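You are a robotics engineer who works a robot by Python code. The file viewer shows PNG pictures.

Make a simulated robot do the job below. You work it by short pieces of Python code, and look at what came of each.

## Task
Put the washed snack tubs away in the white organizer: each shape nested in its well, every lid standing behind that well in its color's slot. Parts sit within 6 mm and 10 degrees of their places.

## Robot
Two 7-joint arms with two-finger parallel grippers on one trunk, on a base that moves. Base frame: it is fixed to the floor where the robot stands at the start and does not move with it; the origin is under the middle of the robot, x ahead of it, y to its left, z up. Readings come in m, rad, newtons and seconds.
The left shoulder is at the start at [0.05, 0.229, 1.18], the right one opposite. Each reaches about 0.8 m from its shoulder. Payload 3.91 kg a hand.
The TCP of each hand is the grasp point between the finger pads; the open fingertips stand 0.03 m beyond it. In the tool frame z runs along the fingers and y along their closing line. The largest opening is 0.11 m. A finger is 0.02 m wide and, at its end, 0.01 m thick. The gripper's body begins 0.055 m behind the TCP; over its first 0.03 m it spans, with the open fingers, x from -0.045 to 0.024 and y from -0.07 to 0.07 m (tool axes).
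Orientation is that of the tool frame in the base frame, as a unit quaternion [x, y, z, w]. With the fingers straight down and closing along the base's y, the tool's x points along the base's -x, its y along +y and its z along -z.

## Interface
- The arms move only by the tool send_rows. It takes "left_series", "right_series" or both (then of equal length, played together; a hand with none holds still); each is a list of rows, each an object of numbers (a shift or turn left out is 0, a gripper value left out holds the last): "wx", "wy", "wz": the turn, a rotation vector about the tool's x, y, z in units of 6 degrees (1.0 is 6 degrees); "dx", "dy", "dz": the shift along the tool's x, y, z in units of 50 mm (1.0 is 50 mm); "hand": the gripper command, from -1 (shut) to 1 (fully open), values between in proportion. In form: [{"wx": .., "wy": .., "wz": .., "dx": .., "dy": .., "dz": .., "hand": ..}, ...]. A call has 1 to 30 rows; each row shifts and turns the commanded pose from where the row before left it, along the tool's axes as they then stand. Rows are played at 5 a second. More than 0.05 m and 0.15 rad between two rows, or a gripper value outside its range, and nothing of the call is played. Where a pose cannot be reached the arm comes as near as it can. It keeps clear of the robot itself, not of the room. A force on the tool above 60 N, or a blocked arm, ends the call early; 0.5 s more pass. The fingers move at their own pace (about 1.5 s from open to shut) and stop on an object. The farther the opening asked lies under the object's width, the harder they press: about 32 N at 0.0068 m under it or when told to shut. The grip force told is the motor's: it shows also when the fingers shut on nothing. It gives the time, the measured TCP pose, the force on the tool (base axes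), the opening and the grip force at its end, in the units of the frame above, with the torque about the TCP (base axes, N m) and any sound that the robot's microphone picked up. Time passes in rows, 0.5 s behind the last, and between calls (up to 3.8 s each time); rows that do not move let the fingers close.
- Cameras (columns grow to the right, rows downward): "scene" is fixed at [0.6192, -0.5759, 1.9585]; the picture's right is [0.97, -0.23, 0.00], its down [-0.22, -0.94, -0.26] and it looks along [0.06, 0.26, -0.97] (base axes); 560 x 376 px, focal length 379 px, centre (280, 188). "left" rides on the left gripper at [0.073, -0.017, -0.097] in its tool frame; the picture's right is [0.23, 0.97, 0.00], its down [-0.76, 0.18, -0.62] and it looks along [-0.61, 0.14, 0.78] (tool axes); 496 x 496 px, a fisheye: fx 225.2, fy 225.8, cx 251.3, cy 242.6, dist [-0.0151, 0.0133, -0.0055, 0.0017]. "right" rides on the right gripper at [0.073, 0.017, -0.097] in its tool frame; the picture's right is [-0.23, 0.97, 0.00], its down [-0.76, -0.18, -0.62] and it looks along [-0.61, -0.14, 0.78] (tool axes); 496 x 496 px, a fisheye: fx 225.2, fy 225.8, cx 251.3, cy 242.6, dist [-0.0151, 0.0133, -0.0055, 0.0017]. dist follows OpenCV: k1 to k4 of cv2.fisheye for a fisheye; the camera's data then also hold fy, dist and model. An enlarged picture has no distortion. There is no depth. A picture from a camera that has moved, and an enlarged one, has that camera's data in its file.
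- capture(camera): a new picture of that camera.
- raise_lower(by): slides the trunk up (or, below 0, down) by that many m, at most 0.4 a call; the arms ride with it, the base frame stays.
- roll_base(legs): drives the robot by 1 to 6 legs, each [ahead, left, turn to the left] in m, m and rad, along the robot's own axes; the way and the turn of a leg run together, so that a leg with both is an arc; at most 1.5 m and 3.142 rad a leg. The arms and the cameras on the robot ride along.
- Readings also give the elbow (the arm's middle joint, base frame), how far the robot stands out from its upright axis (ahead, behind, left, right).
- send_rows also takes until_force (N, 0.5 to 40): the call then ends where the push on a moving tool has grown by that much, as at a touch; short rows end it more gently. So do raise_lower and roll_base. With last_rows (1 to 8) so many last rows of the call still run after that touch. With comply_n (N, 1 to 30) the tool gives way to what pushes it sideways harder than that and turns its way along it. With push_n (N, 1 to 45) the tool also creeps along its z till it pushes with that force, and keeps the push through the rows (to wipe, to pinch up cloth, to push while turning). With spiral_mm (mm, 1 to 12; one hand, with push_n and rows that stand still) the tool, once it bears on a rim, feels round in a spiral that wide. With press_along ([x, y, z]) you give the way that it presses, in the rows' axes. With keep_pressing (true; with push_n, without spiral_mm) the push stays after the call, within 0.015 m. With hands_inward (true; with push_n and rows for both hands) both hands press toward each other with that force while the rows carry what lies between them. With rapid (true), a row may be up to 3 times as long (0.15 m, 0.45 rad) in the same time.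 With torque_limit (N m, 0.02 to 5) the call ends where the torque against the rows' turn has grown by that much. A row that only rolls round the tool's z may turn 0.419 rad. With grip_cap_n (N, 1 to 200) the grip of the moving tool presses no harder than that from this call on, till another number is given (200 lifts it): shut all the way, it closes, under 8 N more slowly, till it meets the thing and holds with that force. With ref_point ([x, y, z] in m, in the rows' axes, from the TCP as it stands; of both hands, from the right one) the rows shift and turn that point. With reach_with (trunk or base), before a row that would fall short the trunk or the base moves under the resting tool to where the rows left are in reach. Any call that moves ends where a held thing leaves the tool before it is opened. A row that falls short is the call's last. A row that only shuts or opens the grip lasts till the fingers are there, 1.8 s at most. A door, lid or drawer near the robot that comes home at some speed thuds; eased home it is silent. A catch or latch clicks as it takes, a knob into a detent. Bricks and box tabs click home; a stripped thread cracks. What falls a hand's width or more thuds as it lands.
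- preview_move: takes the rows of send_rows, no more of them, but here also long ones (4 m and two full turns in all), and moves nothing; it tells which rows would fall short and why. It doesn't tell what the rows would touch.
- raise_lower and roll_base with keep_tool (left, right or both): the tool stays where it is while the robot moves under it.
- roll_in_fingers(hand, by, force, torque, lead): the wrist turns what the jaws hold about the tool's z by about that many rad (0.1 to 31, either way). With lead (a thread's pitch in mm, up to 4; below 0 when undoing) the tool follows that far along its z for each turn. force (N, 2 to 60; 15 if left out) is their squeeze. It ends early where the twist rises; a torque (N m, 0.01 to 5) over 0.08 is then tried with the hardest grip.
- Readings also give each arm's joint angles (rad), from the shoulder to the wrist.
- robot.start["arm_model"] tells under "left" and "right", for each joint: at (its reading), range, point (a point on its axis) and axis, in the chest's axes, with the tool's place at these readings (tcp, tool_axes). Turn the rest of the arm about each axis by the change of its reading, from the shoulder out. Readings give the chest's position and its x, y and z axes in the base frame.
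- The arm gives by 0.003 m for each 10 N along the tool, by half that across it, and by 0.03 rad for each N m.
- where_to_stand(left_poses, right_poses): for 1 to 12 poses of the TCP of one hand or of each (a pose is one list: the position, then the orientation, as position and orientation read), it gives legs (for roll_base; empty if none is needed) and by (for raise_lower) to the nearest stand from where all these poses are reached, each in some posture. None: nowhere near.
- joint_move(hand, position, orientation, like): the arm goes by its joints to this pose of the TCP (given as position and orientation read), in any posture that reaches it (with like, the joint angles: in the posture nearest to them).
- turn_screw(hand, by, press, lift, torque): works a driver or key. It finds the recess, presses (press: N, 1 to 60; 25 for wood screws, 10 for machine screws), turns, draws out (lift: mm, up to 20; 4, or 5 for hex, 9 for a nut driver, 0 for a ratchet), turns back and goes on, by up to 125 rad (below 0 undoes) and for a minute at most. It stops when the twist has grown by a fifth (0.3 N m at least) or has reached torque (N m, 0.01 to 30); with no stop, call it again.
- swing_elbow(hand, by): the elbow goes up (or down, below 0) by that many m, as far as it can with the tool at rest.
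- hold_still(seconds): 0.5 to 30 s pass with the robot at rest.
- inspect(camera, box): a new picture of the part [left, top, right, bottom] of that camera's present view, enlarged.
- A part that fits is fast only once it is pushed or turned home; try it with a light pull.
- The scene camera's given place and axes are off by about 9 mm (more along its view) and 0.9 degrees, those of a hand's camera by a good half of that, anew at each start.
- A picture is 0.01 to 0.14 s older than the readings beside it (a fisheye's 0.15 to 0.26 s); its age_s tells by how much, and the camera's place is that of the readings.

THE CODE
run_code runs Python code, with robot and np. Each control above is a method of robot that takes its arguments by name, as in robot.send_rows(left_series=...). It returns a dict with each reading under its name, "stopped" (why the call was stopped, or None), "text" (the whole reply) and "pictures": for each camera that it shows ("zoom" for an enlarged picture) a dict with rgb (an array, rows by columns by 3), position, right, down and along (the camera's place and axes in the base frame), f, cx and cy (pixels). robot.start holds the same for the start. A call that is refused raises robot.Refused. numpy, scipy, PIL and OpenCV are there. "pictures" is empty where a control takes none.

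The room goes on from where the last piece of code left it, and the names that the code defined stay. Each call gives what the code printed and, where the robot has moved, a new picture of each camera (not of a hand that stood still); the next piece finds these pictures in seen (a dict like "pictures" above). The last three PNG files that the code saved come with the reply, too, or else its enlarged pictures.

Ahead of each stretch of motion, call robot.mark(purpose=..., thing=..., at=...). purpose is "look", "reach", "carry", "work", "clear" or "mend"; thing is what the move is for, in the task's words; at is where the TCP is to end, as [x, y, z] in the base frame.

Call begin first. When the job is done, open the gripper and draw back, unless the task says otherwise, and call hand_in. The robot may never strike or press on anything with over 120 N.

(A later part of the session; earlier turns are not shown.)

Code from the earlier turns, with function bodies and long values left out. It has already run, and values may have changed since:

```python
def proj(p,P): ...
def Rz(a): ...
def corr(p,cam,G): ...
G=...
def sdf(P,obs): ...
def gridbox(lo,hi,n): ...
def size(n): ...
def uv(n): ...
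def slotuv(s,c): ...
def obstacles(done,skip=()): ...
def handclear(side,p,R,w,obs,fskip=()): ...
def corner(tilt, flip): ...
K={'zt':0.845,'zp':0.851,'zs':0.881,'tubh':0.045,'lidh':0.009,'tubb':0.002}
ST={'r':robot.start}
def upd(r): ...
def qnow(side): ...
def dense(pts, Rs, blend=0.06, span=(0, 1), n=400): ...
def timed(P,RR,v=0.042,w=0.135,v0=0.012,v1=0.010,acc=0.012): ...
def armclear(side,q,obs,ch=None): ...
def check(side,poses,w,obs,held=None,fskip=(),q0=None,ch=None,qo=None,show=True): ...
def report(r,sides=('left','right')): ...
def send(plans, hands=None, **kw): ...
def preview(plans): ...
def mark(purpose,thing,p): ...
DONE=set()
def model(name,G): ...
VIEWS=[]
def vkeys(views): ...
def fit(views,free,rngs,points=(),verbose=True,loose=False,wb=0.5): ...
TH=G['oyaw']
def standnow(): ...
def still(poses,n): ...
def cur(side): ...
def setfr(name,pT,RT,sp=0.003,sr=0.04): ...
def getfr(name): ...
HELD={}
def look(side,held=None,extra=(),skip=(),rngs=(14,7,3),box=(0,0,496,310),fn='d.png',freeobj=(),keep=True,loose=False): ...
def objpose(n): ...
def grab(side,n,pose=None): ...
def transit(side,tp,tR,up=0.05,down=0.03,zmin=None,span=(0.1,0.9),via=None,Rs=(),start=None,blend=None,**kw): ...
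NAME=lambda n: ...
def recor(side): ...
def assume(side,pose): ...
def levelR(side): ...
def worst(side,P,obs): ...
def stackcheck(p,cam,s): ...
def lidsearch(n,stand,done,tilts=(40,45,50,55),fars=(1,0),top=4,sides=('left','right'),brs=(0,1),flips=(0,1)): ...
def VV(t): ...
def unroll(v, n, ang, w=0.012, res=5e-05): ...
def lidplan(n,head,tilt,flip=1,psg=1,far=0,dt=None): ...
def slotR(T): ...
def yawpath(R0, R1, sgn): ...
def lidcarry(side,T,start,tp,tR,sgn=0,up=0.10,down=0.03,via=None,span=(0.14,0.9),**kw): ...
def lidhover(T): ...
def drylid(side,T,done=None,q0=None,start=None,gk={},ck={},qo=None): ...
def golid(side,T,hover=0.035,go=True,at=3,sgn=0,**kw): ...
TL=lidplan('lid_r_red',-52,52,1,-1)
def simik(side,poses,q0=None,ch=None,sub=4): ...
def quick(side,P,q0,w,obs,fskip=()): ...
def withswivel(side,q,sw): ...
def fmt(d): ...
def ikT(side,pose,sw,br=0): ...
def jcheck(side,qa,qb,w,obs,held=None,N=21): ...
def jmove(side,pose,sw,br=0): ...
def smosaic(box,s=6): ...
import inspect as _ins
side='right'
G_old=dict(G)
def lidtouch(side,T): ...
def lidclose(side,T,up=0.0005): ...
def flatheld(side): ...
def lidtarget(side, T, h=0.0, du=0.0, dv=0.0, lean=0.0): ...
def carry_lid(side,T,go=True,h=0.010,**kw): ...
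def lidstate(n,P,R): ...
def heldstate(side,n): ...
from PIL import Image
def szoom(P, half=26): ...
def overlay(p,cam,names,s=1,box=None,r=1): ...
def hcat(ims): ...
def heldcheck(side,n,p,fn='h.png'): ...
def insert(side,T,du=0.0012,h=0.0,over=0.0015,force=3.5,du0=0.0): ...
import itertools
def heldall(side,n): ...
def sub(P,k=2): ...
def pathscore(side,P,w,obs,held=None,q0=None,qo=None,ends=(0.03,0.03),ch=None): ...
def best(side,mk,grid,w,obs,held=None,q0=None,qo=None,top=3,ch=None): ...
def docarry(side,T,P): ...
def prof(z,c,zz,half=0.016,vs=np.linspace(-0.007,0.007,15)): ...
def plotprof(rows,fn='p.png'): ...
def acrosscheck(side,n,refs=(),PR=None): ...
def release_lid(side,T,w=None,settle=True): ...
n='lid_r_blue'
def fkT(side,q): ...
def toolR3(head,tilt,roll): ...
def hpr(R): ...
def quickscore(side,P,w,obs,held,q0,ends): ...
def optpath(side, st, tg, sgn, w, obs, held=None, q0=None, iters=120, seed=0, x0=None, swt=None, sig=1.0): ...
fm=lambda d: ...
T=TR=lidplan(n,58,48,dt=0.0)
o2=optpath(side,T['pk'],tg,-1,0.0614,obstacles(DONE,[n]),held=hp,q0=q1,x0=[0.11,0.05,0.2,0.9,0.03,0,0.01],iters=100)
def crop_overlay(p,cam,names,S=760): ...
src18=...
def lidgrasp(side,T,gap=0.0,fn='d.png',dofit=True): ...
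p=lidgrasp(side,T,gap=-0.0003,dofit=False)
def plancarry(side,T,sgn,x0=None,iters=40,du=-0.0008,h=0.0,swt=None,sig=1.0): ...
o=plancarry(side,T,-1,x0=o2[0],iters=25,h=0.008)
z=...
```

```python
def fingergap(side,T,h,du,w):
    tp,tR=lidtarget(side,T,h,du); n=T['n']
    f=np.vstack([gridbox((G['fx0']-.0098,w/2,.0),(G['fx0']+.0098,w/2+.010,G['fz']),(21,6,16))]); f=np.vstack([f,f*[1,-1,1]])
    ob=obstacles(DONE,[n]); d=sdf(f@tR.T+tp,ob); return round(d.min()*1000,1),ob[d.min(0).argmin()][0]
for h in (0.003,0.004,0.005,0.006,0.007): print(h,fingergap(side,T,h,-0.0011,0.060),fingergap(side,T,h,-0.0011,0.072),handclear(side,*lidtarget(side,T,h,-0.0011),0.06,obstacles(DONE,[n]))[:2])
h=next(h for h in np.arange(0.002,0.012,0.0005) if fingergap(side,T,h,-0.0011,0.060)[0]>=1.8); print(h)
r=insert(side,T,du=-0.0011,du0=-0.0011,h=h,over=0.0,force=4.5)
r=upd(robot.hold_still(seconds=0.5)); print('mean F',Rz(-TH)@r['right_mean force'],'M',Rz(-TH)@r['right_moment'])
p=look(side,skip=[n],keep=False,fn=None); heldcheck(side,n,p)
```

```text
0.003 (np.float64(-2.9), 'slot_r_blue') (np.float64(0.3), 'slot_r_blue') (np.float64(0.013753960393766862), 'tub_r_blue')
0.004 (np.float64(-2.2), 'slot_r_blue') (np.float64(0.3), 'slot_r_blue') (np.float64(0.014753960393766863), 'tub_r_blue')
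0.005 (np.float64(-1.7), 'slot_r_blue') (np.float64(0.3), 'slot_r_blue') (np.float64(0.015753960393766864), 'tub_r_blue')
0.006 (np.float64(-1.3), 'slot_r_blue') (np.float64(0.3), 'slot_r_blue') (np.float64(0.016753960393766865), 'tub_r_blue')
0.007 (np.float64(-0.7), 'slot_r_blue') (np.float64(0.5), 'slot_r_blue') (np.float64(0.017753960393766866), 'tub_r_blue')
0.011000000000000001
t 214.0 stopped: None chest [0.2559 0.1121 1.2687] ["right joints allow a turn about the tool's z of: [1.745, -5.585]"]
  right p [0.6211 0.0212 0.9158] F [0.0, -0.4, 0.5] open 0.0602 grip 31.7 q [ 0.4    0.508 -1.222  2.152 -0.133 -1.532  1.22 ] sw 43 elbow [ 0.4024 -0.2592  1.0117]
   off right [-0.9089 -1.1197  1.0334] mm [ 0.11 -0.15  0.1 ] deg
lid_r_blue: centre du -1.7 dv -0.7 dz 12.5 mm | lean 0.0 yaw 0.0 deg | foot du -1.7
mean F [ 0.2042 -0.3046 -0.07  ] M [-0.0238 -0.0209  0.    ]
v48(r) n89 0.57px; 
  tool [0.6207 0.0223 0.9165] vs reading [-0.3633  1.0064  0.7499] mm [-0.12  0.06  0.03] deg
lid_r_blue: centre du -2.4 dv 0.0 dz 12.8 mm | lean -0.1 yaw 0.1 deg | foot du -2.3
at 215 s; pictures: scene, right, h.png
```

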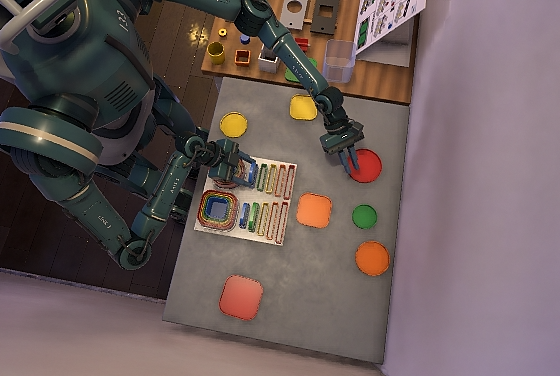

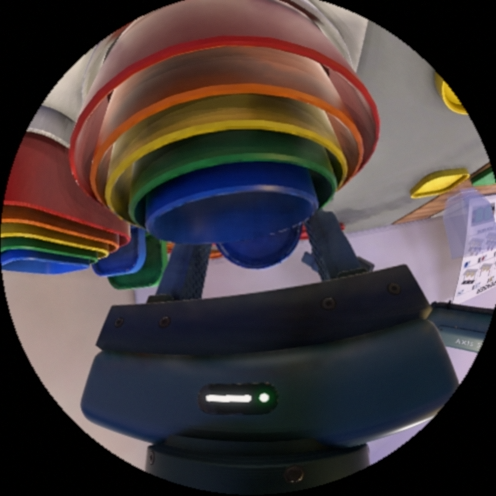

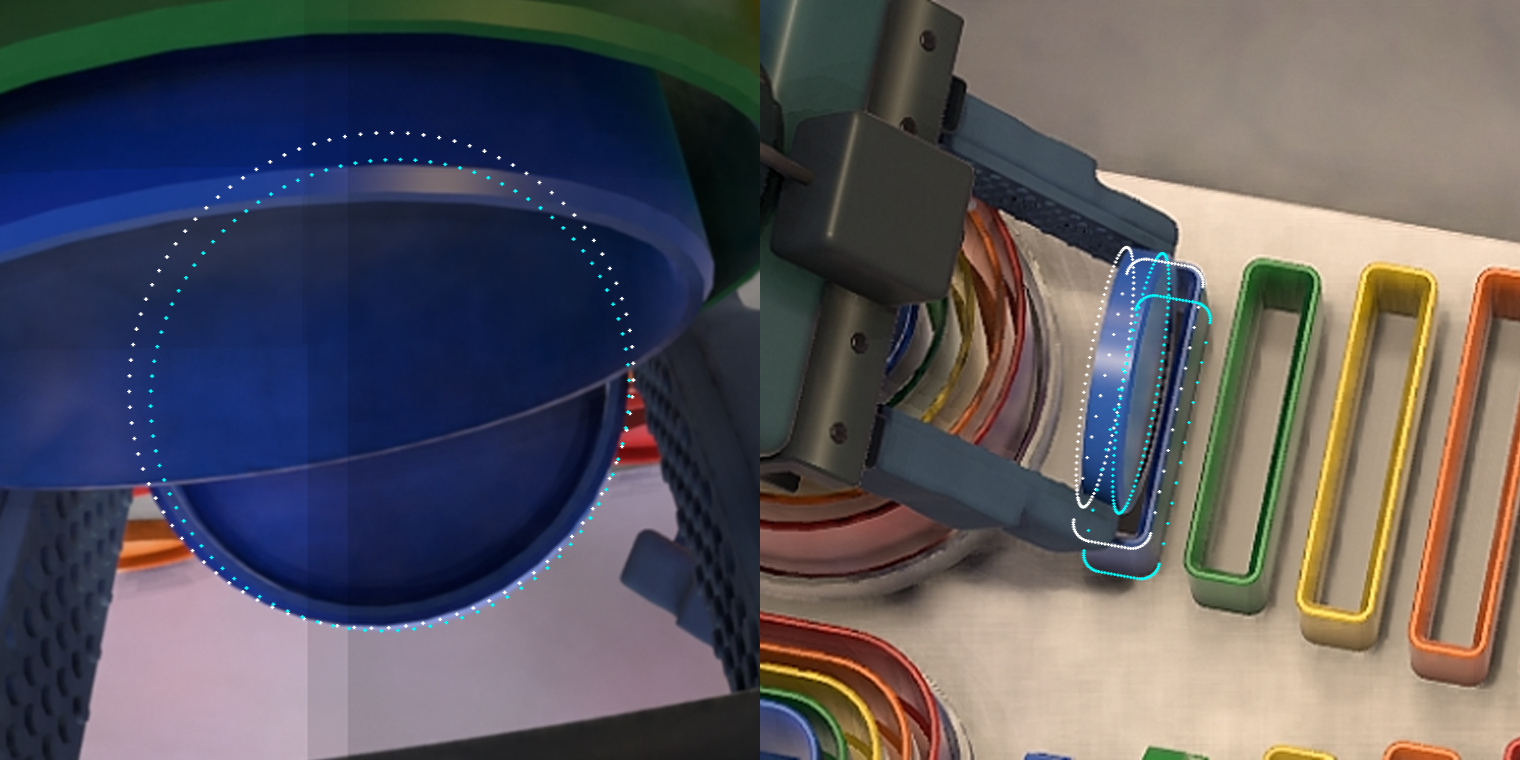

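```python
pt,Rt=cur(side); assume(side,(pt+[0.001,0,0],Rt))
PR=release_lid(side,T,0.074)
pt,Rt=cur(side); r=upd(robot.hold_still(seconds=0.5)); assume(side,(pt,Rt))
z=acrosscheck(side,n,refs=('r_green',),PR=PR)
z=szoom(np.r_[slotuv('r','blue'),0.89],22); Image.fromarray(overlay(z,'scene',[n+'_p'],s=2)).save('h.png')
```

```text
t 215.1 stopped: None chest [0.2559 0.1122 1.2687] ["right joints allow a turn about the tool's z of: [1.745, -5.585]"]
  right p [0.621  0.0214 0.9159] F [0.0, 0.2, -0.2] open 0.0745 grip 0.1 q [ 0.4    0.508 -1.222  2.152 -0.133 -1.532  1.22 ] sw 43 elbow [ 0.4024 -0.2592  1.0117]
lid_r_blue: centre du -1.4 dv 0.0 dz -0.0 mm | lean -0.1 yaw 0.1 deg | foot du -1.3
at 216 s; pictures: scene, right, p.png, h.png
```

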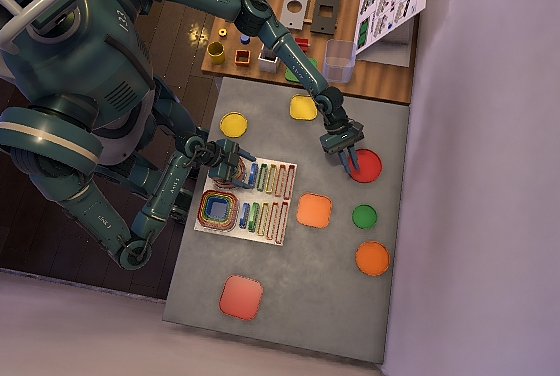

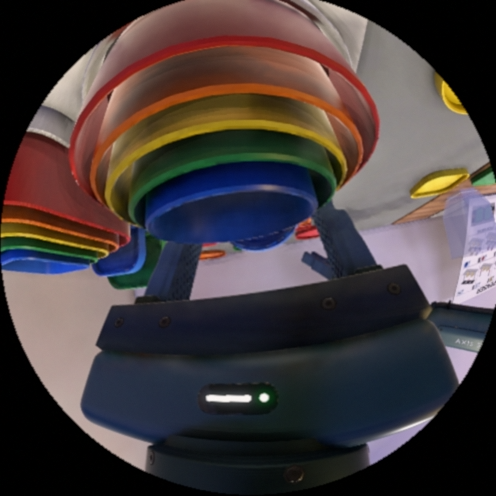

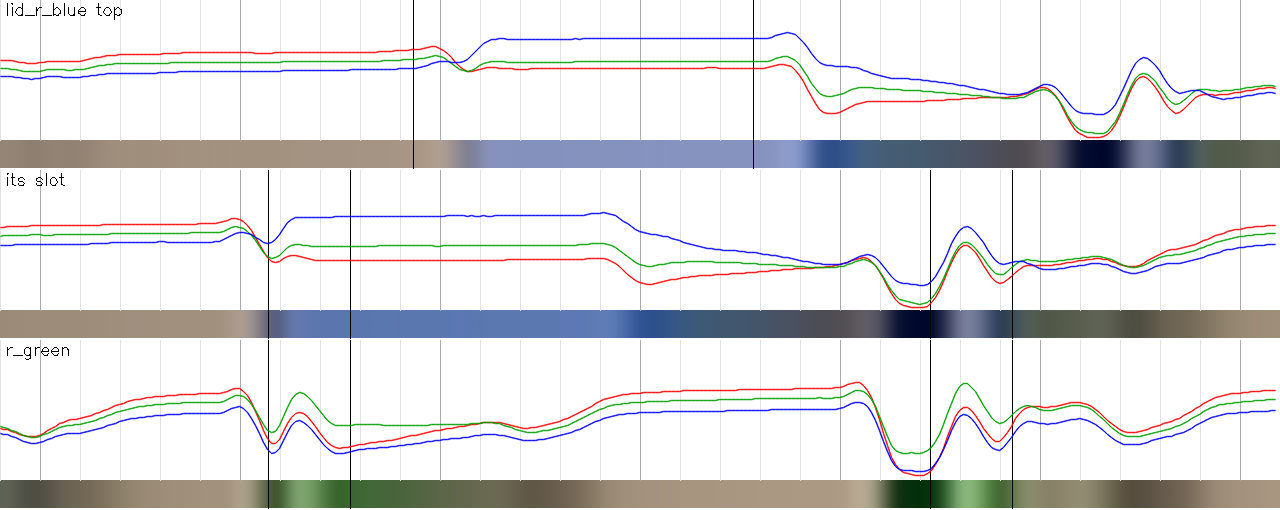

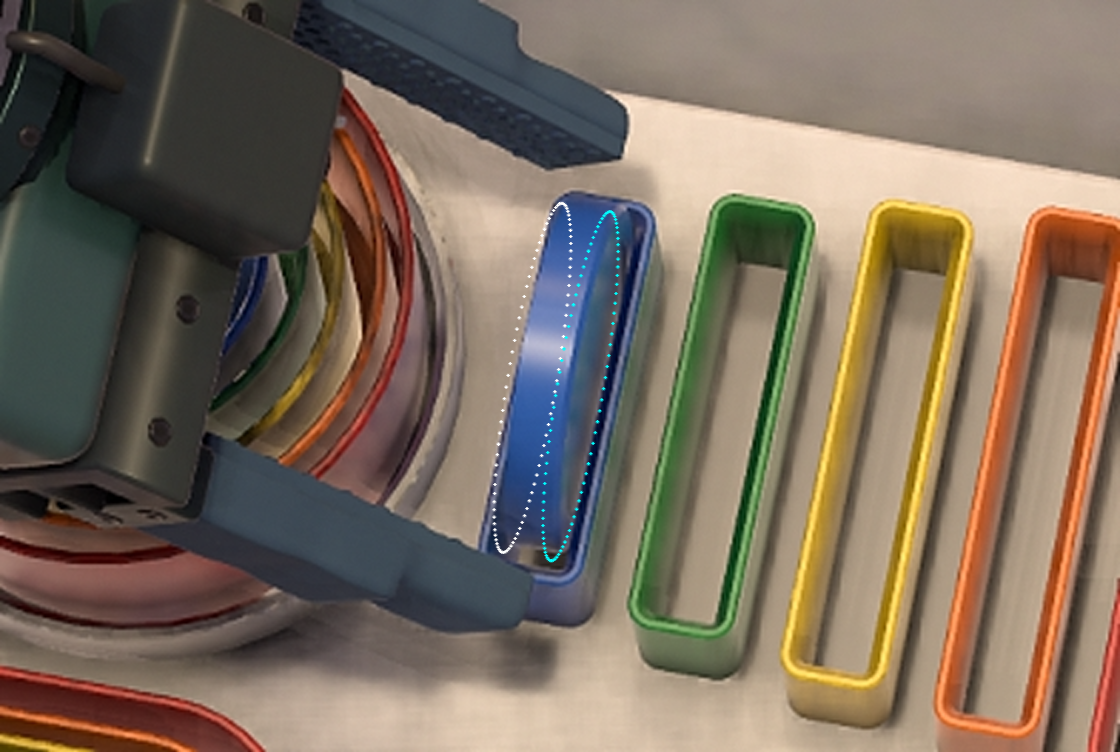

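```python
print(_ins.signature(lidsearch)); S0=standnow(); print(S0)
REM=['lid_r_red','lid_r_yellow','lid_r_green','lid_r_orange','lid_s_red','lid_s_orange','lid_s_yellow']
for nm in REM:
    dn=set(DONE)
    if nm.split('_')[2] in ('orange','yellow'): dn.add(nm[:6]+'red')
    print(nm,uv(nm).round(3))
    res=lidsearch(nm,S0,dn,tilts=(45,50,55,60),sides=('left','right'),brs=(0,1),flips=(1,))
    for sd in ('left','right'):
        for x in [x for x in res if x[1]==sd][:4]: print('  ',[float(y) if isinstance(y,np.floating) else y for y in x])
```

```text
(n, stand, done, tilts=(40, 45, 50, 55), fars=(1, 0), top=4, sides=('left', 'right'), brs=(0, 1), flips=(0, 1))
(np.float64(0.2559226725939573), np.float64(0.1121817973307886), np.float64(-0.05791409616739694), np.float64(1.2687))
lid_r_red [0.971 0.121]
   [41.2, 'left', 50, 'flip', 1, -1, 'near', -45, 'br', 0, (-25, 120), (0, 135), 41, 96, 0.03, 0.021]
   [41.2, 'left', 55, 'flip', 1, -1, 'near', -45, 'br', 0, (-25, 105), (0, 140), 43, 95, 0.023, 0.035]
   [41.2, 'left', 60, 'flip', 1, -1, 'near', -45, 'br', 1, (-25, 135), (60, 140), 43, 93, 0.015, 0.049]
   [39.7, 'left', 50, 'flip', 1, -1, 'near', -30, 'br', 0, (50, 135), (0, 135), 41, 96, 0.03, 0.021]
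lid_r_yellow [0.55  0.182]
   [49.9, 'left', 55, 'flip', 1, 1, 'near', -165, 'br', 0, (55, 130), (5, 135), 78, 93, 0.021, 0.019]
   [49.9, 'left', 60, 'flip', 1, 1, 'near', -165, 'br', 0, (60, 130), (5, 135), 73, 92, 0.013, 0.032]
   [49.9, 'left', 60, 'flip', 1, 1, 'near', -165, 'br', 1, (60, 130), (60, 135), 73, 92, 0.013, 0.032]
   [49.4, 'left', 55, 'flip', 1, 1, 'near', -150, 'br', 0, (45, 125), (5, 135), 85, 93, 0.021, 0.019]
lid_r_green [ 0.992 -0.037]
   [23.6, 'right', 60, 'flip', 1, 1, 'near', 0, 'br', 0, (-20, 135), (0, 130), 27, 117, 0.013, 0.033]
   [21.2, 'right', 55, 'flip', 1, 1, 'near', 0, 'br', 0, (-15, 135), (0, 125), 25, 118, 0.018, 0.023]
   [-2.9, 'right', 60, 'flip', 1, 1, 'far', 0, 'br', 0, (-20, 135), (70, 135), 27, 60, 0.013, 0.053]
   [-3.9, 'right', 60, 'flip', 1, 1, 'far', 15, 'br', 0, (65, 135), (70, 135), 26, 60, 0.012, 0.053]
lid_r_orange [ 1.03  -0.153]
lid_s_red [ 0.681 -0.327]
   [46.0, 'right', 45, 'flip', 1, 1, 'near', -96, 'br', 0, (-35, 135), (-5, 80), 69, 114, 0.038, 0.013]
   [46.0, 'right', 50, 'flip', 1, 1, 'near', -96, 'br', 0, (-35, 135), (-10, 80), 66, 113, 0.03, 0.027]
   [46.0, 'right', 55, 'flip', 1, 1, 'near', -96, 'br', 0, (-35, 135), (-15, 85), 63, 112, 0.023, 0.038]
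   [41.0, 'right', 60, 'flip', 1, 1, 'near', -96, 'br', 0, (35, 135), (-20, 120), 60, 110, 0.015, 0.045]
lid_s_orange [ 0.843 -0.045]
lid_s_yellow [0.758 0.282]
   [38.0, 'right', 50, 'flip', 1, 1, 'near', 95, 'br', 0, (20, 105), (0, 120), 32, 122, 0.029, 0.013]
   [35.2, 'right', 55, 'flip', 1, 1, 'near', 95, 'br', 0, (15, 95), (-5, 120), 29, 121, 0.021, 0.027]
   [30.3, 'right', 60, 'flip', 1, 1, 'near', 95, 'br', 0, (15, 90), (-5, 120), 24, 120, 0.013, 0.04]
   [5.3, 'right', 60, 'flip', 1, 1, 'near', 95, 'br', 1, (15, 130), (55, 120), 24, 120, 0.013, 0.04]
at 216 s; pictures: none, as the robot has not moved
```

```python
n='lid_s_red'; side='right'; st=cur(side); obs=obstacles(DONE)
res=lidsearch(n,S0,DONE,tilts=(45,50,55),sides=('right',),brs=(0,),flips=(1,),top=14,fars=(0,))
for x in res: print('  ',[float(y) if isinstance(y,np.floating) else y for y in x])
for a in ((-96,50,1,1),(-6,50,1,1),(-6,50,1,-1)):
    T=lidplan(n,*a); P,Ro=objpose(n); p_,R_=T['pk']
    print(a,'corner rel lid',Ro.T@(p_+R_@corner(np.radians(a[1]),1)-P),'pk',p_,'pl',T['pl'][0],handclear(side,*T['pl'],0.004,obstacles(DONE,[n])))
    for sg in (1,-1): 
        print(' sgn',sg); drylid(side,T,gk=dict(sgn=sg,up=0.08,down=0.06),ck=dict(sgn=-sg,up=0.14,down=0.06))
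```

```text
[46.0, 'right', 45, 'flip', 1, 1, 'near', -96, 'br', 0, (-35, 135), (-5, 80), 69, 114, 0.038, 0.013]
   [46.0, 'right', 50, 'flip', 1, 1, 'near', -96, 'br', 0, (-35, 135), (-10, 80), 66, 113, 0.03, 0.027]
   [46.0, 'right', 55, 'flip', 1, 1, 'near', -96, 'br', 0, (-35, 135), (-15, 85), 63, 112, 0.023, 0.038]
   [22.1, 'right', 45, 'flip', 1, 1, 'near', -6, 'br', 0, (45, 80), (-5, 80), 112, 114, 0.038, 0.013]
   [22.1, 'right', 50, 'flip', 1, 1, 'near', -6, 'br', 0, (45, 80), (-10, 80), 112, 113, 0.03, 0.027]
   [22.1, 'right', 55, 'flip', 1, 1, 'near', -6, 'br', 0, (45, 85), (-15, 85), 111, 112, 0.023, 0.038]
   [17.1, 'right', 55, 'flip', 1, -1, 'near', -6, 'br', 0, (-60, 50), (-5, 130), 100, 111, 0.007, 0.038]
   [-4.0, 'right', 45, 'flip', 1, -1, 'near', -96, 'br', 0, (80, 130), (-5, 125), 97, 113, 0.038, 0.022]
   [-14.0, 'right', 50, 'flip', 1, -1, 'near', -96, 'br', 0, (90, 130), (-5, 125), 95, 112, 0.024, 0.031]
   [-24.0, 'right', 55, 'flip', 1, -1, 'near', -96, 'br', 0, (100, 130), (-5, 130), 92, 111, 0.008, 0.038]
(-96, 50, 1, 1) corner rel lid [0.0538 0.006  0.0025] pk [ 0.7367 -0.3109  0.881 ] pl [ 0.7305 -0.1552  0.9353] (np.float64(0.025943627742206703), 'tub_s_blue', np.float64(0.020500090055349775), 'slot_s_red')
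 sgn 1
right 39 rows | body -0.009 tub_s_blue@19 | fing -0.006 lid_r_blue@0 | arm -0.069 wallR@38 | torso -0.050 @19 | other 0.154 @5 | jm -0.356 q6@34 | err 0.332
   swivel [43, 43, 42, 41, 38, 33, 20, 9, 12, 14, 13, 8, -9, -72] -72 q_end [ 1.07  0.15  1.56  0.92 -1.   -0.82  2.97]
right 37 rows | body 0.026 tub_s_blue@37 | fing 0.003 table@0 | arm -0.065 wallR@3 | torso 0.092 @15 | other 0.144 @15 | jm 0.030 q7@0 | err 0.416
   held 0 9 26 47 58 57 51 48 46 46 49 54 62 73 86 101 117 135 150 160 166 169 160 151 142 131 122 112 102 93 84 75 63 50 35 18 10 -5
   swivel [-72, -74, -74, -141, -139, 21, 29, 33, 34, 16, 28, 143, 143] 143 q_end [ 1.36  0.36 -2.5   0.63 -0.21  0.42  2.59]
 sgn -1
right 23 rows | body 0.023 tub_r_blue@0 | fing -0.006 lid_r_blue@0 | arm 0.058 lid_s_green@23 | torso 0.074 @0 | other 0.162 @3 | jm 0.030 q6@13 | err 0.000
   swivel [43, 43, 54, 61, 66, 77, 87, 92] 93 q_end [ 1.07  0.61 -1.62  1.16  0.65 -1.71 -0.79]
right 22 rows | body 0.026 tub_s_blue@22 | fing 0.003 table@0 | arm -0.004 wallR@16 | torso 0.176 @0 | other 0.179 @22 | jm 0.183 q6@5 | err 0.000
   held 0 8 24 47 56 63 68 72 75 76 66 54 40 27 20 30 44 54 48 33 18 10 -5
   swivel [93, 91, 85, 79, 77, 76, 74, 75] 75 q_end [ 0.63  0.95 -1.07  1.98  0.4  -1.06  1.03]
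(-6, 50, 1, 1) corner rel lid [-0.006   0.0538  0.0025] pk [ 0.6646 -0.2716  0.881 ] pl [ 0.7305 -0.1552  0.9353] (np.float64(0.025943627742206612), 'tub_s_blue', np.float64(0.020500090055349668), 'slot_s_red')
 sgn 1
right 31 rows | body 0.023 tub_r_blue@0 | fing -0.006 lid_r_blue@0 | arm 0.087 wallR@11 | torso 0.045 @31 | other 0.156 @4 | jm 0.053 q7@27 | err 0.000
   swivel [43, 42, 40, 40, 39, 36, 32, 26, 19, 14, 14] 14 q_end [-0.23  0.12  0.33  1.95  0.4  -0.91  2.87]
right 30 rows | body 0.026 tub_s_blue@30 | fing 0.003 table@0 | arm 0.000 wallR@20 | torso 0.045 @0 | other 0.179 @30 | jm 0.101 q7@3 | err 0.000
   held 0 8 25 46 59 68 69 71 76 83 93 105 118 114 109 104 98 92 87 83 80 77 74 72 70 61 49 34 18 10 -5
   swivel [14, 15, 27, 39, 50, 58, 63, 64, 63, 64, 64] 64 q_end [ 0.43  0.86 -0.8   1.98  0.38 -1.12  0.87]
 sgn -1
right 30 rows | body 0.023 tub_r_blue@0 | fing -0.006 lid_r_blue@0 | arm -0.042 wallR@26 | torso 0.074 @0 | other 0.164 @3 | jm 0.132 q4@13 | err 0.000
   swivel [43, 43, 54, 65, 74, 82, 89, 96, 102, 109, 113] 113 q_end [ 0.89  1.28 -1.77  1.95 -0.25 -0.72 -1.29]
right 29 rows | body 0.026 tub_s_blue@29 | fing 0.003 table@0 | arm -0.043 wallR@9 | torso 0.196 @29 | other 0.179 @29 | jm 0.261 q4@13 | err 0.000
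   held 0 8 25 43 48 50 51 51 51 51 51 51 51 51 51 52 52 38 20 6 1 9 23 38 48 44 34 18 10 -5
   swivel [113, 110, 106, 102, 98, 94, 91, 88, 84, 83] 84 q_end [ 0.83  1.   -1.32  1.98  0.41 -1.01  1.17]
(-6, 50, 1, -1) corner rel lid [-0.006  -0.0538  0.0025] pk [ 0.6536 -0.3786  0.881 ] pl [ 0.7305 -0.0477  0.9353] (np.float64(0.03007425981808043), 'lid_s_green', np.float64(0.02050009005534956), 'slot_s_red')
 sgn 1
right 31 rows | body 0.007 wallR@29 | fing -0.006 lid_r_blue@0 | arm 0.041 wallR@29 | torso 0.074 @0 | other 0.161 @4 | jm 0.073 q7@27 | err 0.000
   swivel [43, 43, 45, 49, 52, 52, 49, 44, 38, 33, 34] 34 q_end [-0.24  0.39  0.45  1.75  0.75 -0.85  2.76]
right 31 rows | body 0.006 wallR@5 | fing 0.003 table@0 | arm 0.002 wallR@17 | torso 0.095 @0 | other 0.108 @29 | jm 0.138 q7@4 | err 0.000
   held 0 8 26 52 68 70 75 84 96 88 80 72 66 61 57 54 53 52 53 52 48 45 44 45 47 53 61 57 35 18 10 -5
   swivel [34, 34, 41, 48, 55, 62, 64, 62, 59, 57, 56] 57 q_end [ 0.6   0.62 -1.05  1.95  0.22 -1.33  1.05]
 sgn -1
right 30 rows | body 0.007 wallR@28 | fing -0.006 lid_r_blue@0 | arm -0.046 wallR@24 | torso 0.074 @0 | other 0.162 @3 | jm 0.102 q4@10 | err 0.000
   swivel [43, 43, 57, 70, 80, 89, 97, 105, 111, 118, 122] 122 q_end [ 0.7   1.44 -1.55  1.75 -0.43 -0.38 -1.13]
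right 30 rows | body 0.006 wallR@4 | fing 0.003 table@0 | arm -0.046 wallR@9 | torso 0.165 @30 | other 0.108 @28 | jm 0.271 q4@16 | err 0.000
   held 0 8 26 51 66 65 71 82 95 107 118 129 133 126 119 114 108 104 99 91 82 74 68 66 68 69 57 35 18 10 -5
   swivel [122, 118, 111, 104, 98, 92, 86, 79, 71, 63, 64] 64 q_end [ 0.71  0.66 -1.19  1.95  0.26 -1.3   1.16]
at 216 s; pictures: none, as the robot has not moved
```

```python
T=lidplan(n,-96,52,1,1); hov=(T['pk'][0]+[0,0,0.04],T['pk'][1])
for via,hp_ in (((0.621,0.021,0.99),(0,42,0)),((0.66,-0.03,1.02),(-10,42,0)),((0.68,-0.12,1.03),(-25,44,-30))):
    Pa=transit(side,np.array(via),toolR3(*hp_),start=st,up=0.05 if via[0]>0.63 else 0.03,down=0,span=(0.3,1.0),v1=0.015)
    qa,_=check(side,Pa,0.074,obs)
    for sw in (30,45,60):
        qb=ikT(side,hov,sw); print('   ==',sw,qb.round(2),fm(jcheck(side,qa,qb,0.05,obs,None)))
grab(side,n,T['pk']); hp=heldall(side,n); tg=lidtarget(side,T,K['zs']-K['zp']+0.010)
for sw in (35,50):
    q1=simik(side,[hov,T['pk']],q0=ikT(side,hov,sw))[-1][0]; print(sw,q1.round(2),armclear(side,q1,obs))
    o2=optpath(side,T['pk'],tg,1,0.003,obstacles(DONE,[n]),held=hp,q0=q1,x0=[0.12,0.05,0.2,0.9],iters=50)
```

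```text
right 5 rows | body 0.023 tub_r_blue@0 | fing 0.005 slot_r_blue@0 | arm 0.099 tub_r_blue@0 | torso 0.073 @5 | other 0.160 @4 | jm 0.197 q4@5 | err 0.000
   swivel [43, 43] 42 q_end [ 0.49  0.47 -1.14  2.32 -0.02 -1.76  1.14]
   == 30 [ 0.54  0.31 -0.41  1.26 -0.44 -1.89 -1.46] arm 0.064 hand 0.020 fing 0.033 held 9.000 tor 0.073 jm 0.122 dev 0.070 sink 0.000
   == 45 [ 0.63  0.44 -0.65  1.26 -0.18 -1.93 -1.3 ] arm 0.070 hand 0.001 fing 0.010 held 9.000 tor 0.073 jm 0.074 dev 0.055 sink 0.000
   == 60 [ 0.75  0.55 -0.93  1.26  0.09 -1.94 -1.13] arm 0.071 hand -0.004 fing -0.004 held 9.000 tor 0.073 jm 0.067 dev 0.051 sink 0.002
right 7 rows | body 0.023 tub_r_blue@0 | fing 0.005 slot_r_blue@0 | arm 0.099 tub_r_blue@0 | torso 0.074 @0 | other 0.147 @7 | jm 0.171 q6@7 | err 0.000
   swivel [43, 43, 45] 46 q_end [ 0.55  0.51 -0.98  2.29  0.09 -1.84  1.16]
   == 30 [ 0.54  0.31 -0.41  1.26 -0.44 -1.89 -1.46] arm 0.064 hand 0.039 fing 0.034 held 9.000 tor 0.118 jm 0.122 dev 0.060 sink 0.000
   == 45 [ 0.63  0.44 -0.65  1.26 -0.18 -1.93 -1.3 ] arm 0.071 hand 0.020 fing 0.033 held 9.000 tor 0.121 jm 0.074 dev 0.045 sink 0.000
   == 60 [ 0.75  0.55 -0.93  1.26  0.09 -1.94 -1.13] arm 0.078 hand 0.005 fing 0.018 held 9.000 tor 0.121 jm 0.067 dev 0.041 sink 0.000
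right 9 rows | body 0.023 tub_r_blue@0 | fing 0.005 slot_r_blue@0 | arm 0.056 wallR@9 | torso 0.074 @0 | other 0.161 @4 | jm 0.181 q6@8 | err 0.000
   swivel [43, 44, 55, 60] 60 q_end [ 0.67  0.75 -0.99  2.28  0.22 -1.82  0.88]
   == 30 [ 0.54  0.31 -0.41  1.26 -0.44 -1.89 -1.46] arm 0.056 hand 0.065 fing 0.034 held 9.000 tor 0.118 jm 0.122 dev 0.066 sink 0.000
   == 45 [ 0.63  0.44 -0.65  1.26 -0.18 -1.93 -1.3 ] arm 0.056 hand 0.048 fing 0.034 held 9.000 tor 0.139 jm 0.074 dev 0.044 sink 0.000
   == 60 [ 0.75  0.55 -0.93  1.26  0.09 -1.94 -1.13] arm 0.056 hand 0.028 fing 0.034 held 9.000 tor 0.157 jm 0.067 dev 0.029 sink 0.000
35 [ 0.55  0.32 -0.5   1.14 -0.36 -1.8  -1.34] (np.float64(0.03506660876564889), 'lid_s_green', np.float64(0.11977596524375729))
  35.4 [ 0.1   0.05  0.11  0.88  0.01 -0.04  0.01 -0.28 -0.06  0.44  0.13 -0.61 -0.34] N 23 cl 0.025 body 0.027 arm 0.035 tor 0.008 jm 0.127 j4 0.392 err 0.000 sw -16.295 pen 8.491 [ 0.19 -0.23  0.21  2.04 -0.07 -1.53 -0.33]
50 [ 0.64  0.44 -0.76  1.14 -0.1  -1.84 -1.19] (np.float64(0.04208768330809759), 'lid_s_green', np.float64(0.13863905183273312))
  36.6 [ 0.09  0.05  0.11  0.87  0.01 -0.04  0.01 -0.25 -0.06  0.44  0.13 -0.61 -0.22] N 23 cl 0.024 body 0.027 arm 0.042 tor 0.050 jm 0.094 j4 0.390 err 0.000 sw 2.802 pen 9.875 [ 0.15  0.05  0.03  2.04  0.09 -1.53 -0.05]
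at 216 s; pictures: none, as the robot has not moved
```

```python
T=lidplan(n,-6,52,1,1); hov=(T['pk'][0]+[0,0,0.04],T['pk'][1])
for via,hp_ in (((0.66,-0.03,1.02),(0,42,0)),((0.68,-0.12,1.03),(0,44,-30)),((0.68,-0.17,1.02),(0,44,-40))):
    Pa=transit(side,np.array(via),toolR3(*hp_),start=st,up=0.06,down=0,span=(0.3,1.0),v1=0.015)
    qa,_=check(side,Pa,0.074,obs)
    for sw in (48,56,64):
        qb=ikT(side,hov,sw); print('   ==',sw,qb.round(2),fm(jcheck(side,qa,qb,0.05,obs,None)))
grab(side,n,T['pk']); hp=heldall(side,n); tg=lidtarget(side,T,K['zs']-K['zp']+0.010)
for sw in (56,):
    q1=simik(side,[hov,T['pk']],q0=ikT(side,hov,sw))[-1][0]; print(sw,q1.round(2),armclear(side,q1,obs))
    o2=optpath(side,T['pk'],tg,1,0.003,obstacles(DONE,[n]),held=hp,q0=q1,x0=[0.12,0.07,0.15,0.9,0.04,0,0.02],iters=60)
```

```text
right 7 rows | body 0.023 tub_r_blue@0 | fing 0.005 slot_r_blue@0 | arm 0.092 wallR@7 | torso 0.074 @0 | other 0.153 @6 | jm 0.185 q4@7 | err 0.000
   swivel [43, 43, 49] 50 q_end [ 0.56  0.61 -0.97  2.33  0.2  -1.68  1.07]
   == 48 [-0.34  0.6   0.07  2.06  0.31 -0.81 -2.78] arm 0.092 hand 0.029 fing -0.006 held 9.000 tor 0.125 jm 0.185 dev 0.038 sink 0.000
   == 56 [-0.34  0.72  0.    2.06  0.27 -0.77 -2.62] arm 0.064 hand 0.022 fing -0.006 held 9.000 tor 0.128 jm 0.185 dev 0.035 sink 0.000
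   == 64 [-0.34  0.84 -0.08  2.06  0.21 -0.74 -2.45] arm 0.039 hand 0.019 fing -0.006 held 9.000 tor 0.128 jm 0.185 dev 0.033 sink 0.000
right 10 rows | body 0.023 tub_r_blue@0 | fing 0.005 slot_r_blue@0 | arm 0.005 wallR@10 | torso 0.074 @0 | other 0.161 @4 | jm 0.155 q4@7 | err 0.000
   swivel [43, 43, 58, 70] 71 q_end [ 0.67  1.01 -1.    2.34  0.41 -1.36  0.61]
   == 48 [-0.34  0.6   0.07  2.06  0.31 -0.81 -2.78] arm 0.005 hand 0.053 fing 0.028 held 9.000 tor 0.125 jm 0.174 dev 0.037 sink 0.000
   == 56 [-0.34  0.72  0.    2.06  0.27 -0.77 -2.62] arm 0.005 hand 0.053 fing 0.024 held 9.000 tor 0.142 jm 0.174 dev 0.034 sink 0.000
   == 64 [-0.34  0.84 -0.08  2.06  0.21 -0.74 -2.45] arm 0.005 hand 0.054 fing 0.021 held 9.000 tor 0.157 jm 0.174 dev 0.029 sink 0.000
right 11 rows | body 0.023 tub_r_blue@0 | fing 0.005 slot_r_blue@0 | arm -0.023 wallR@11 | torso 0.074 @0 | other 0.162 @3 | jm 0.149 q4@6 | err 0.000
   swivel [43, 44, 62, 77] 81 q_end [ 0.66  1.2  -1.01  2.31  0.46 -1.14  0.43]
   == 48 [-0.34  0.6   0.07  2.06  0.31 -0.81 -2.78] arm -0.023 hand 0.054 fing 0.034 held 9.000 tor 0.125 jm 0.205 dev 0.043 sink 0.000
   == 56 [-0.34  0.72  0.    2.06  0.27 -0.77 -2.62] arm -0.023 hand 0.054 fing 0.033 held 9.000 tor 0.142 jm 0.205 dev 0.038 sink 0.000
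   == 64 [-0.34  0.84 -0.08  2.06  0.21 -0.74 -2.45] arm -0.023 hand 0.056 fing 0.030 held 9.000 tor 0.157 jm 0.205 dev 0.032 sink 0.000
56 [-0.33  0.66 -0.04  1.95  0.21 -0.67 -2.64] (np.float64(0.07900634520958022), 'wallR', np.float64(0.13302739932160906))
  33.2 [ 0.12  0.04  0.07  0.95  0.06 -0.02  0.03  0.68  0.07  0.18  0.   -0.04  0.27] N 29 cl 0.027 body 0.027 arm 0.051 tor 0.040 jm 0.364 j4 0.416 err 0.000 sw -1.472 pen 0.003 [ 0.16 -0.01  0.07  2.04  0.06 -1.53 -0.11]
at 216 s; pictures: none, as the robot has not moved
```

```python
qb=ikT(side,hov,55); out=[]
for via in itertools.product((0.66,0.70,0.73),(-0.05,-0.09,-0.13),(1.01,1.04)):
    for hp_ in ((0,44,0),(0,44,25)):
        Pa=transit(side,np.array(via),toolR3(*hp_),start=st,up=0.06,down=0,span=(0.3,1.0),v1=0.015)
        s=pathscore(side,Pa,0.074,obs); d=jcheck(side,s['q'],qb,0.02,obs,None)
        out.append((min(d['fing'],0.03)+min(d['arm'],s['arm'],0.045)+min(s['jm'],0.16)*0.2+min(s['cl'],0.02)-len(Pa)*0.0005,via,hp_,len(Pa),round(s['cl'],3),round(s['jm'],2),round(s['oth'],2),fm(d)))
out.sort(key=lambda x:-x[0])
for x in out[:6]: print(x)
```

```text
(np.float64(0.11031477937671247), (0.73, -0.09, 1.04), (0, 44, 25), 10, np.float64(0.008), np.float64(0.23), np.float64(0.13), 'arm 0.068 hand 0.037 fing 0.032 held 9.000 tor 0.139 jm 0.344 dev 0.024 sink 0.000')
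(np.float64(0.11002044913731826), (0.73, -0.09, 1.04), (0, 44, 0), 10, np.float64(0.008), np.float64(0.23), np.float64(0.14), 'arm 0.058 hand 0.039 fing 0.033 held 9.000 tor 0.140 jm 0.344 dev 0.025 sink 0.000')
(np.float64(0.10848992492100211), (0.73, -0.13, 1.04), (0, 44, 25), 11, np.float64(0.007), np.float64(0.21), np.float64(0.15), 'arm 0.047 hand 0.048 fing 0.034 held 9.000 tor 0.140 jm 0.339 dev 0.021 sink 0.000')
(np.float64(0.10789502721580316), (0.73, -0.13, 1.01), (0, 44, 25), 11, np.float64(0.007), np.float64(0.23), np.float64(0.15), 'arm 0.045 hand 0.038 fing 0.034 held 9.000 tor 0.140 jm 0.362 dev 0.016 sink 0.000')
(np.float64(0.10752022816321034), (0.7, -0.09, 1.04), (0, 44, 0), 10, np.float64(0.008), np.float64(0.2), np.float64(0.15), 'arm 0.048 hand 0.046 fing 0.028 held 9.000 tor 0.140 jm 0.236 dev 0.028 sink 0.000')
(np.float64(0.10568016485321341), (0.7, -0.09, 1.04), (0, 44, 25), 10, np.float64(0.008), np.float64(0.2), np.float64(0.15), 'arm 0.068 hand 0.045 fing 0.026 held 9.000 tor 0.140 jm 0.236 dev 0.025 sink 0.000')
at 216 s; pictures: none, as the robot has not moved
```

```python
TR=T
Pa=transit(side,np.array((0.73,-0.10,1.035)),toolR3(0,44,20),start=st,up=0.085,down=0,span=(0.32,1.0),v1=0.015)
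qa,rec=check(side,Pa,0.074,obs); print([round(r_[0][2],3) for r_ in rec],[np.round(p_[0],3) for p_ in Pa[:5]])
if preview({side:Pa})=='every row is in reach':
    mark('reach',NAME(n),T['pk'][0]); r=send({side:Pa},{side:{4:0.016}})
    d=jcheck(side,qnow(side),qb,0.02,obs,None); print(fm(d))
    if not r['stopped'] and d['fing']>0.02 and d['arm']>0.03:
        r=jmove(side,hov,55); r=upd(robot.hold_still(seconds=0.5)); p=look(side,freeobj=[n],fn='e.png')
        pl=look('left',freeobj=['lid_r_red'])
```

```text
right 10 rows | body 0.023 tub_r_blue@0 | fing 0.005 slot_r_blue@0 | arm 0.068 wallR@10 | torso 0.074 @0 | other 0.140 @7 | jm 0.193 q4@5 | err 0.000
   swivel [43, 43, 48, 51] 51 q_end [ 0.53  0.7  -0.7   2.17  0.36 -1.48  1.18]
[np.float64(0.005), np.float64(0.006), np.float64(0.006), np.float64(0.015), np.float64(0.041), np.float64(0.048), np.float64(0.052), np.float64(0.059), np.float64(0.069), np.float64(0.077), np.float64(0.082)] [array([0.622, 0.022, 0.917]), array([0.622, 0.022, 0.924]), array([0.622, 0.022, 0.939]), array([0.622, 0.022, 0.962]), array([0.629, 0.014, 0.99 ])]
  preview: every row is in reach
t 218.2 stopped: None chest [0.256  0.1121 1.269 ] ["right joints allow a turn about the tool's z of: [2.443, -5.411]"]
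  right p [ 0.7325 -0.1004  1.0349] F [-0.3, -1.4, 0.6] open 0.0156 grip 0.0 q [ 0.531  0.693 -0.705  2.161  0.354 -1.477  1.18 ] sw 52 elbow [ 0.4181 -0.3146  1.064 ]
   off right [ 2.5176 -0.3555 -0.1   ] mm [-0.37  0.16  0.06] deg
arm 0.068 hand 0.037 fing 0.034 held 9.000 tor 0.140 jm 0.352 dev 0.022 sink 0.000
t 222.9 stopped: None chest [0.2561 0.1121 1.2705] []
  right p [ 0.6622 -0.2718  0.9198] F [0.1, -0.5, 0.0] open 0.0156 grip 0.1 q [-0.349  0.771 -0.031  2.056  0.239 -0.749 -2.539] sw 60 elbow [ 0.2265 -0.3323  1.0527]
   off [-1.4727 -0.258  -0.6388] [ 0.25 -0.14 -0.04]
v48(r) n517 0.45px; 
  tool [ 0.6643 -0.272   0.9214] vs reading [ 2.1723 -0.3986  1.6865] mm [-0.06 -0.   -0.03] deg
v49(l) n410 0.55px; 
  tool [0.9189 0.0998 0.9232] vs reading [ 0.5833  0.0228 -0.1074] mm [-0.14 -0.02 -0.02] deg
at 223 s; pictures: scene, right, e.png, d.png
```

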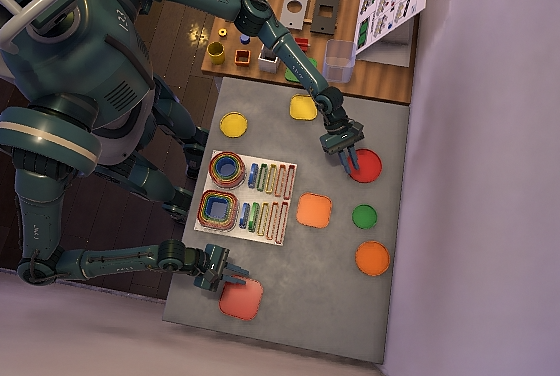

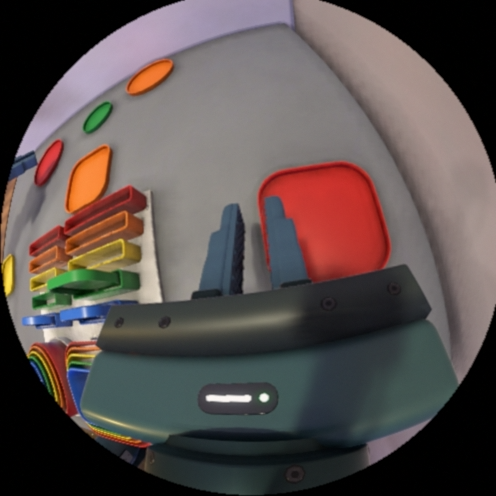

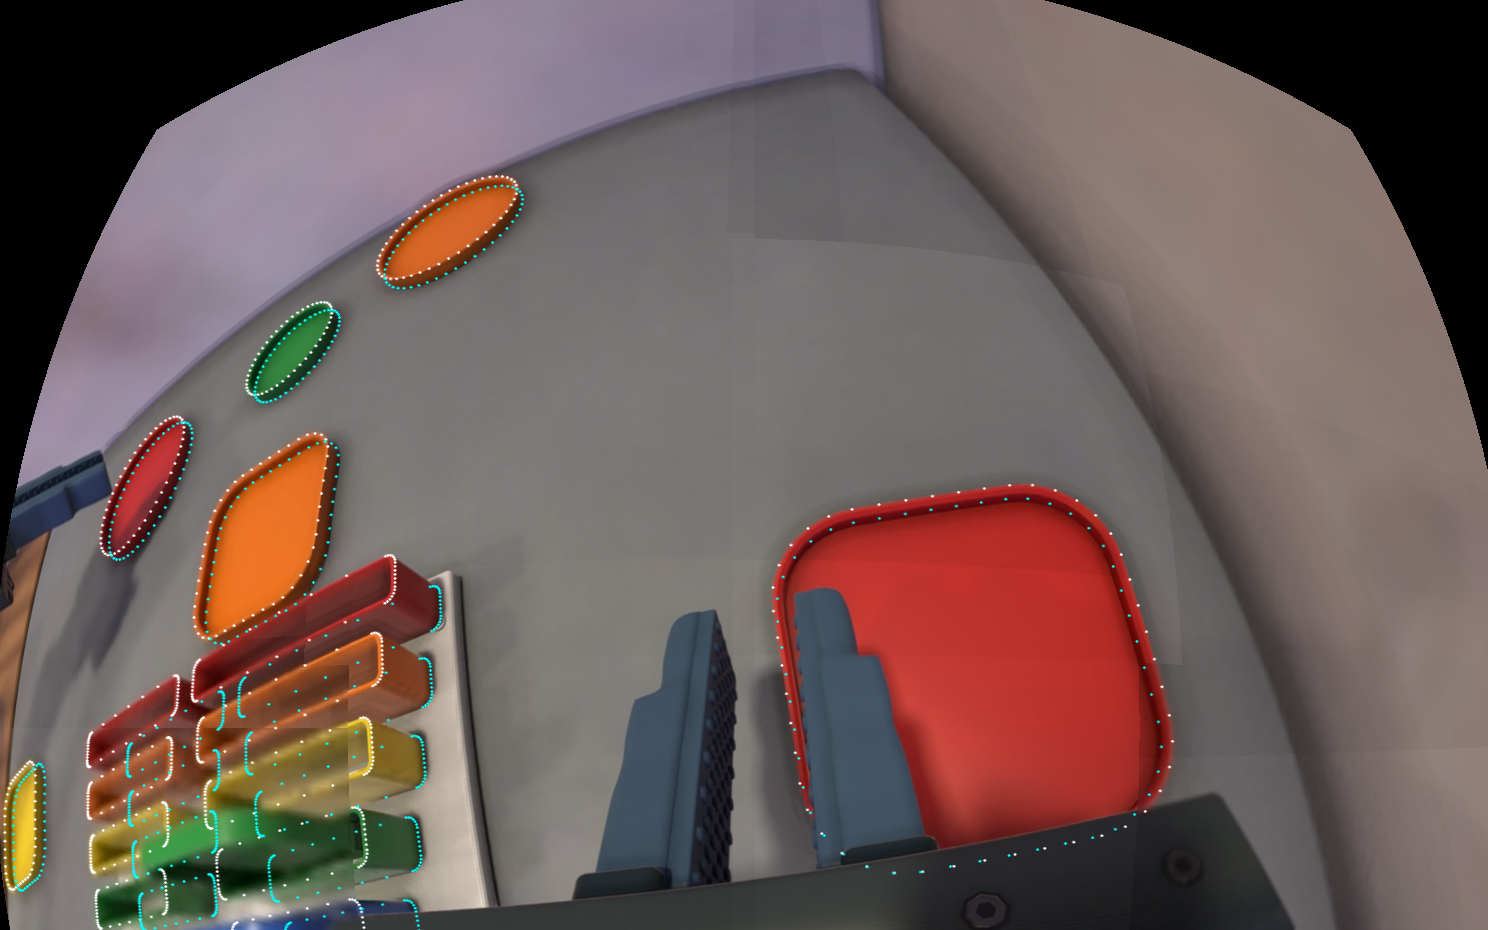

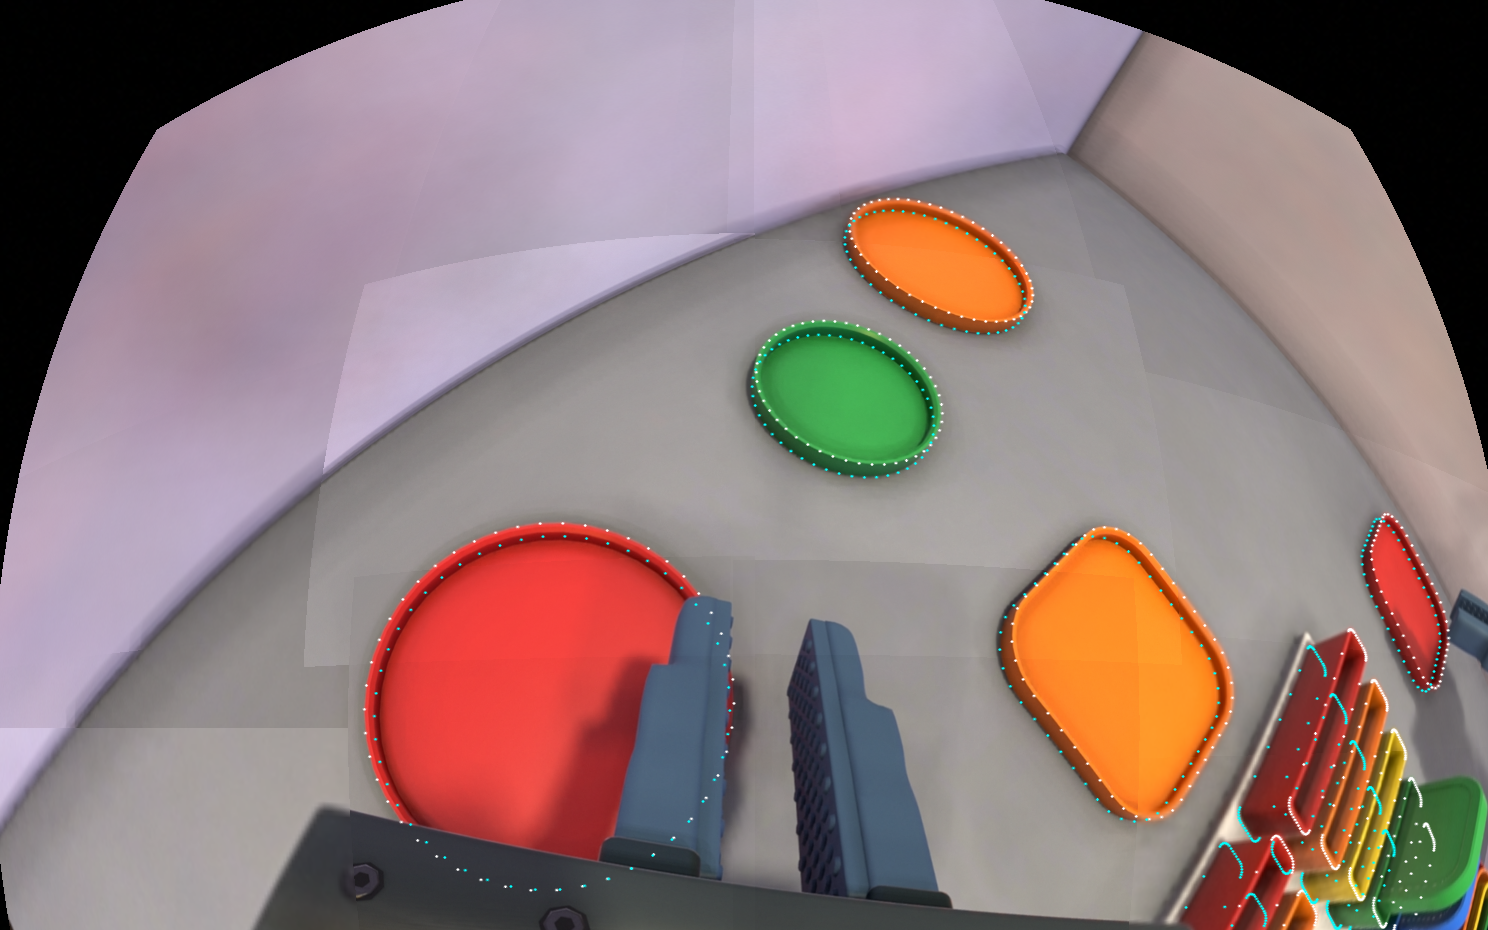

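```python
src21='''
def liddown(side,T,gap=0.0):
    n=T['n']; T.update(lidplan(n,*T['args'])); tp,tR=T['pk']; p,R=cur(side)
    tp=tp+[0,0,gap-(0.001 if T['grip']=='span' else 0)]
    P=timed(*dense([p,tp+[0,0,0.55*(p[2]-tp[2])],tp],[R,tR],blend=0.012,span=(0,0.5),n=100),v=0.010,acc=0.002,v0=0.005,v1=0.0015)
    check(side,P,T['w'],obstacles(DONE,[n]),fskip=('table',))
    mark('reach',NAME(n),tp); r=send({side:still(P,3)}); print('   mean F',Rz(-TH)@r[side+'_mean force'])
    p=look(side,freeobj=[n],keep=False); pt,Rt=cur(side); P,Ro=objpose(n); c=pt+Rt@corner(np.radians(T['args'][1]),1)-P
    print('   corner along',c@Rt[:,2]*0+c[:2]@Rt[:2,2]/np.linalg.norm(Rt[:2,2])*1000,'across',abs(c@Rt[:,1])*1000,'(rim %.1f)'%(size(n)[0]*1000),'height',c[2]*1000); return p
def lidshut(side,T,dofit=True):
    n=T['n']; r=robot.send_rows(**{side+'_series':[{'hand':-1.0}]}); report(r,[side])
    r=upd(robot.hold_still(seconds=0.5)); print('   mean F',Rz(-TH)@r[side+'_mean force'],'opening',r[side+'_opening'])
    p=look(side,skip=[n],keep=False,fn=None); grab(side,n); po,Ro=HELD[side]
    po[1]=G['fy0']+(0 if T['grip']=='span' else np.sign(po[1])*(size(n)[0]-0.001))
    pt,Rt=cur(side); hn=n+'_g'; ks=setfr(hn,pt+Rt@po,Rt@Ro)
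    if dofit:
        fit([(p,side,[hn])],ks,(12,5,3)); P,Rr=getfr(hn); print('   lid change',np.array([G[k] for k in ks]).round(4)*1000,np.array([fit.sd[k] for k in ks])*1000,'z',(P[2]-K['zt'])*1000,'normal',Rr[:,2])
        HELD[side]=(Rt.T@(P-pt),Rt.T@Rr)
    T['H0']=HELD[side]; T['gview']=p; Image.fromarray(crop_overlay(p,side,[hn],900)).save('h.png'); return p
'''
exec(src21)
side='left'; n='lid_r_red'; T=TL; print(T['args'])
grab(side,n,T['pk']); hp=heldall(side,n); tg=lidtarget(side,T,K['zs']-K['zp']+0.010); q1=simik(side,[cur(side),T['pk']])[-1][0]
for sg in (1,-1): o=optpath(side,T['pk'],tg,sg,0.003,obstacles(DONE,[n]),held=hp,q0=q1,x0=[0.12,0.05,0.15,0.9],iters=20)
p=liddown(side,T,gap=0.0)
```

```text
(-52, 52, 1, -1, 0, None)
  26.5 [0.12 0.05 0.15 0.88 0.   0.   0.   0.   0.   0.   0.   0.   0.  ] N 24 cl 0.062 body 0.028 arm 0.098 tor 0.125 jm 0.493 j4 0.627 err 0.000 sw 109.034 pen 0.005 [ 1.56  0.12 -2.07  1.74 -2.37  1.27 -1.16]
  273.5 [ 0.1   0.06  0.17  0.87  0.03 -0.01  0.04  0.21  0.1  -0.09 -0.01  0.08 -0.43] N 34 cl 0.061 body 0.028 arm 0.011 tor 0.011 jm 0.030 j4 0.574 err 0.189 sw -6.076 pen 235.810 [ 0.06 -0.1  -0.15  1.88 -2.83  1.19  2.96]
left 8 rows | body 0.027 table@8 | fing 0.079 lid_s_orange@8 | arm 0.097 stuff@8 | torso 0.125 @8 | other 0.309 @3 | jm 0.552 q2@8 | err 0.000
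   swivel [71, 69, 66] 65 q_end [ 0.97  0.15 -1.22  0.66 -1.48  0.46 -0.82]
t 225.7 stopped: None chest [0.256  0.1122 1.2705] ["left joints allow a turn about the tool's z of: [2.094, -3.84]"]
  left p [0.9198 0.0976 0.8806] F [1.3, -0.1, 0.5] open 0.0159 grip 0.1 q [ 0.972  0.159 -1.227  0.677 -1.485  0.457 -0.808] sw 66 elbow [0.5809 0.3509 1.1019]
   off left [ 0.0437 -0.9915  0.1612] mm [ 0.18 -0.02 -0.02] deg
   mean F [0.1353 0.0136 0.16  ]
v50(l) n420 0.51px; 
  tool [0.9197 0.099  0.8809] vs reading [-0.0402  1.3481  0.3187] mm [-0.14 -0.07  0.04] deg
   corner along 2.477198015867969 across 53.784988428550854 (rim 54.9) height 2.9874184828295736
at 226 s; pictures: scene, left, d.png
```

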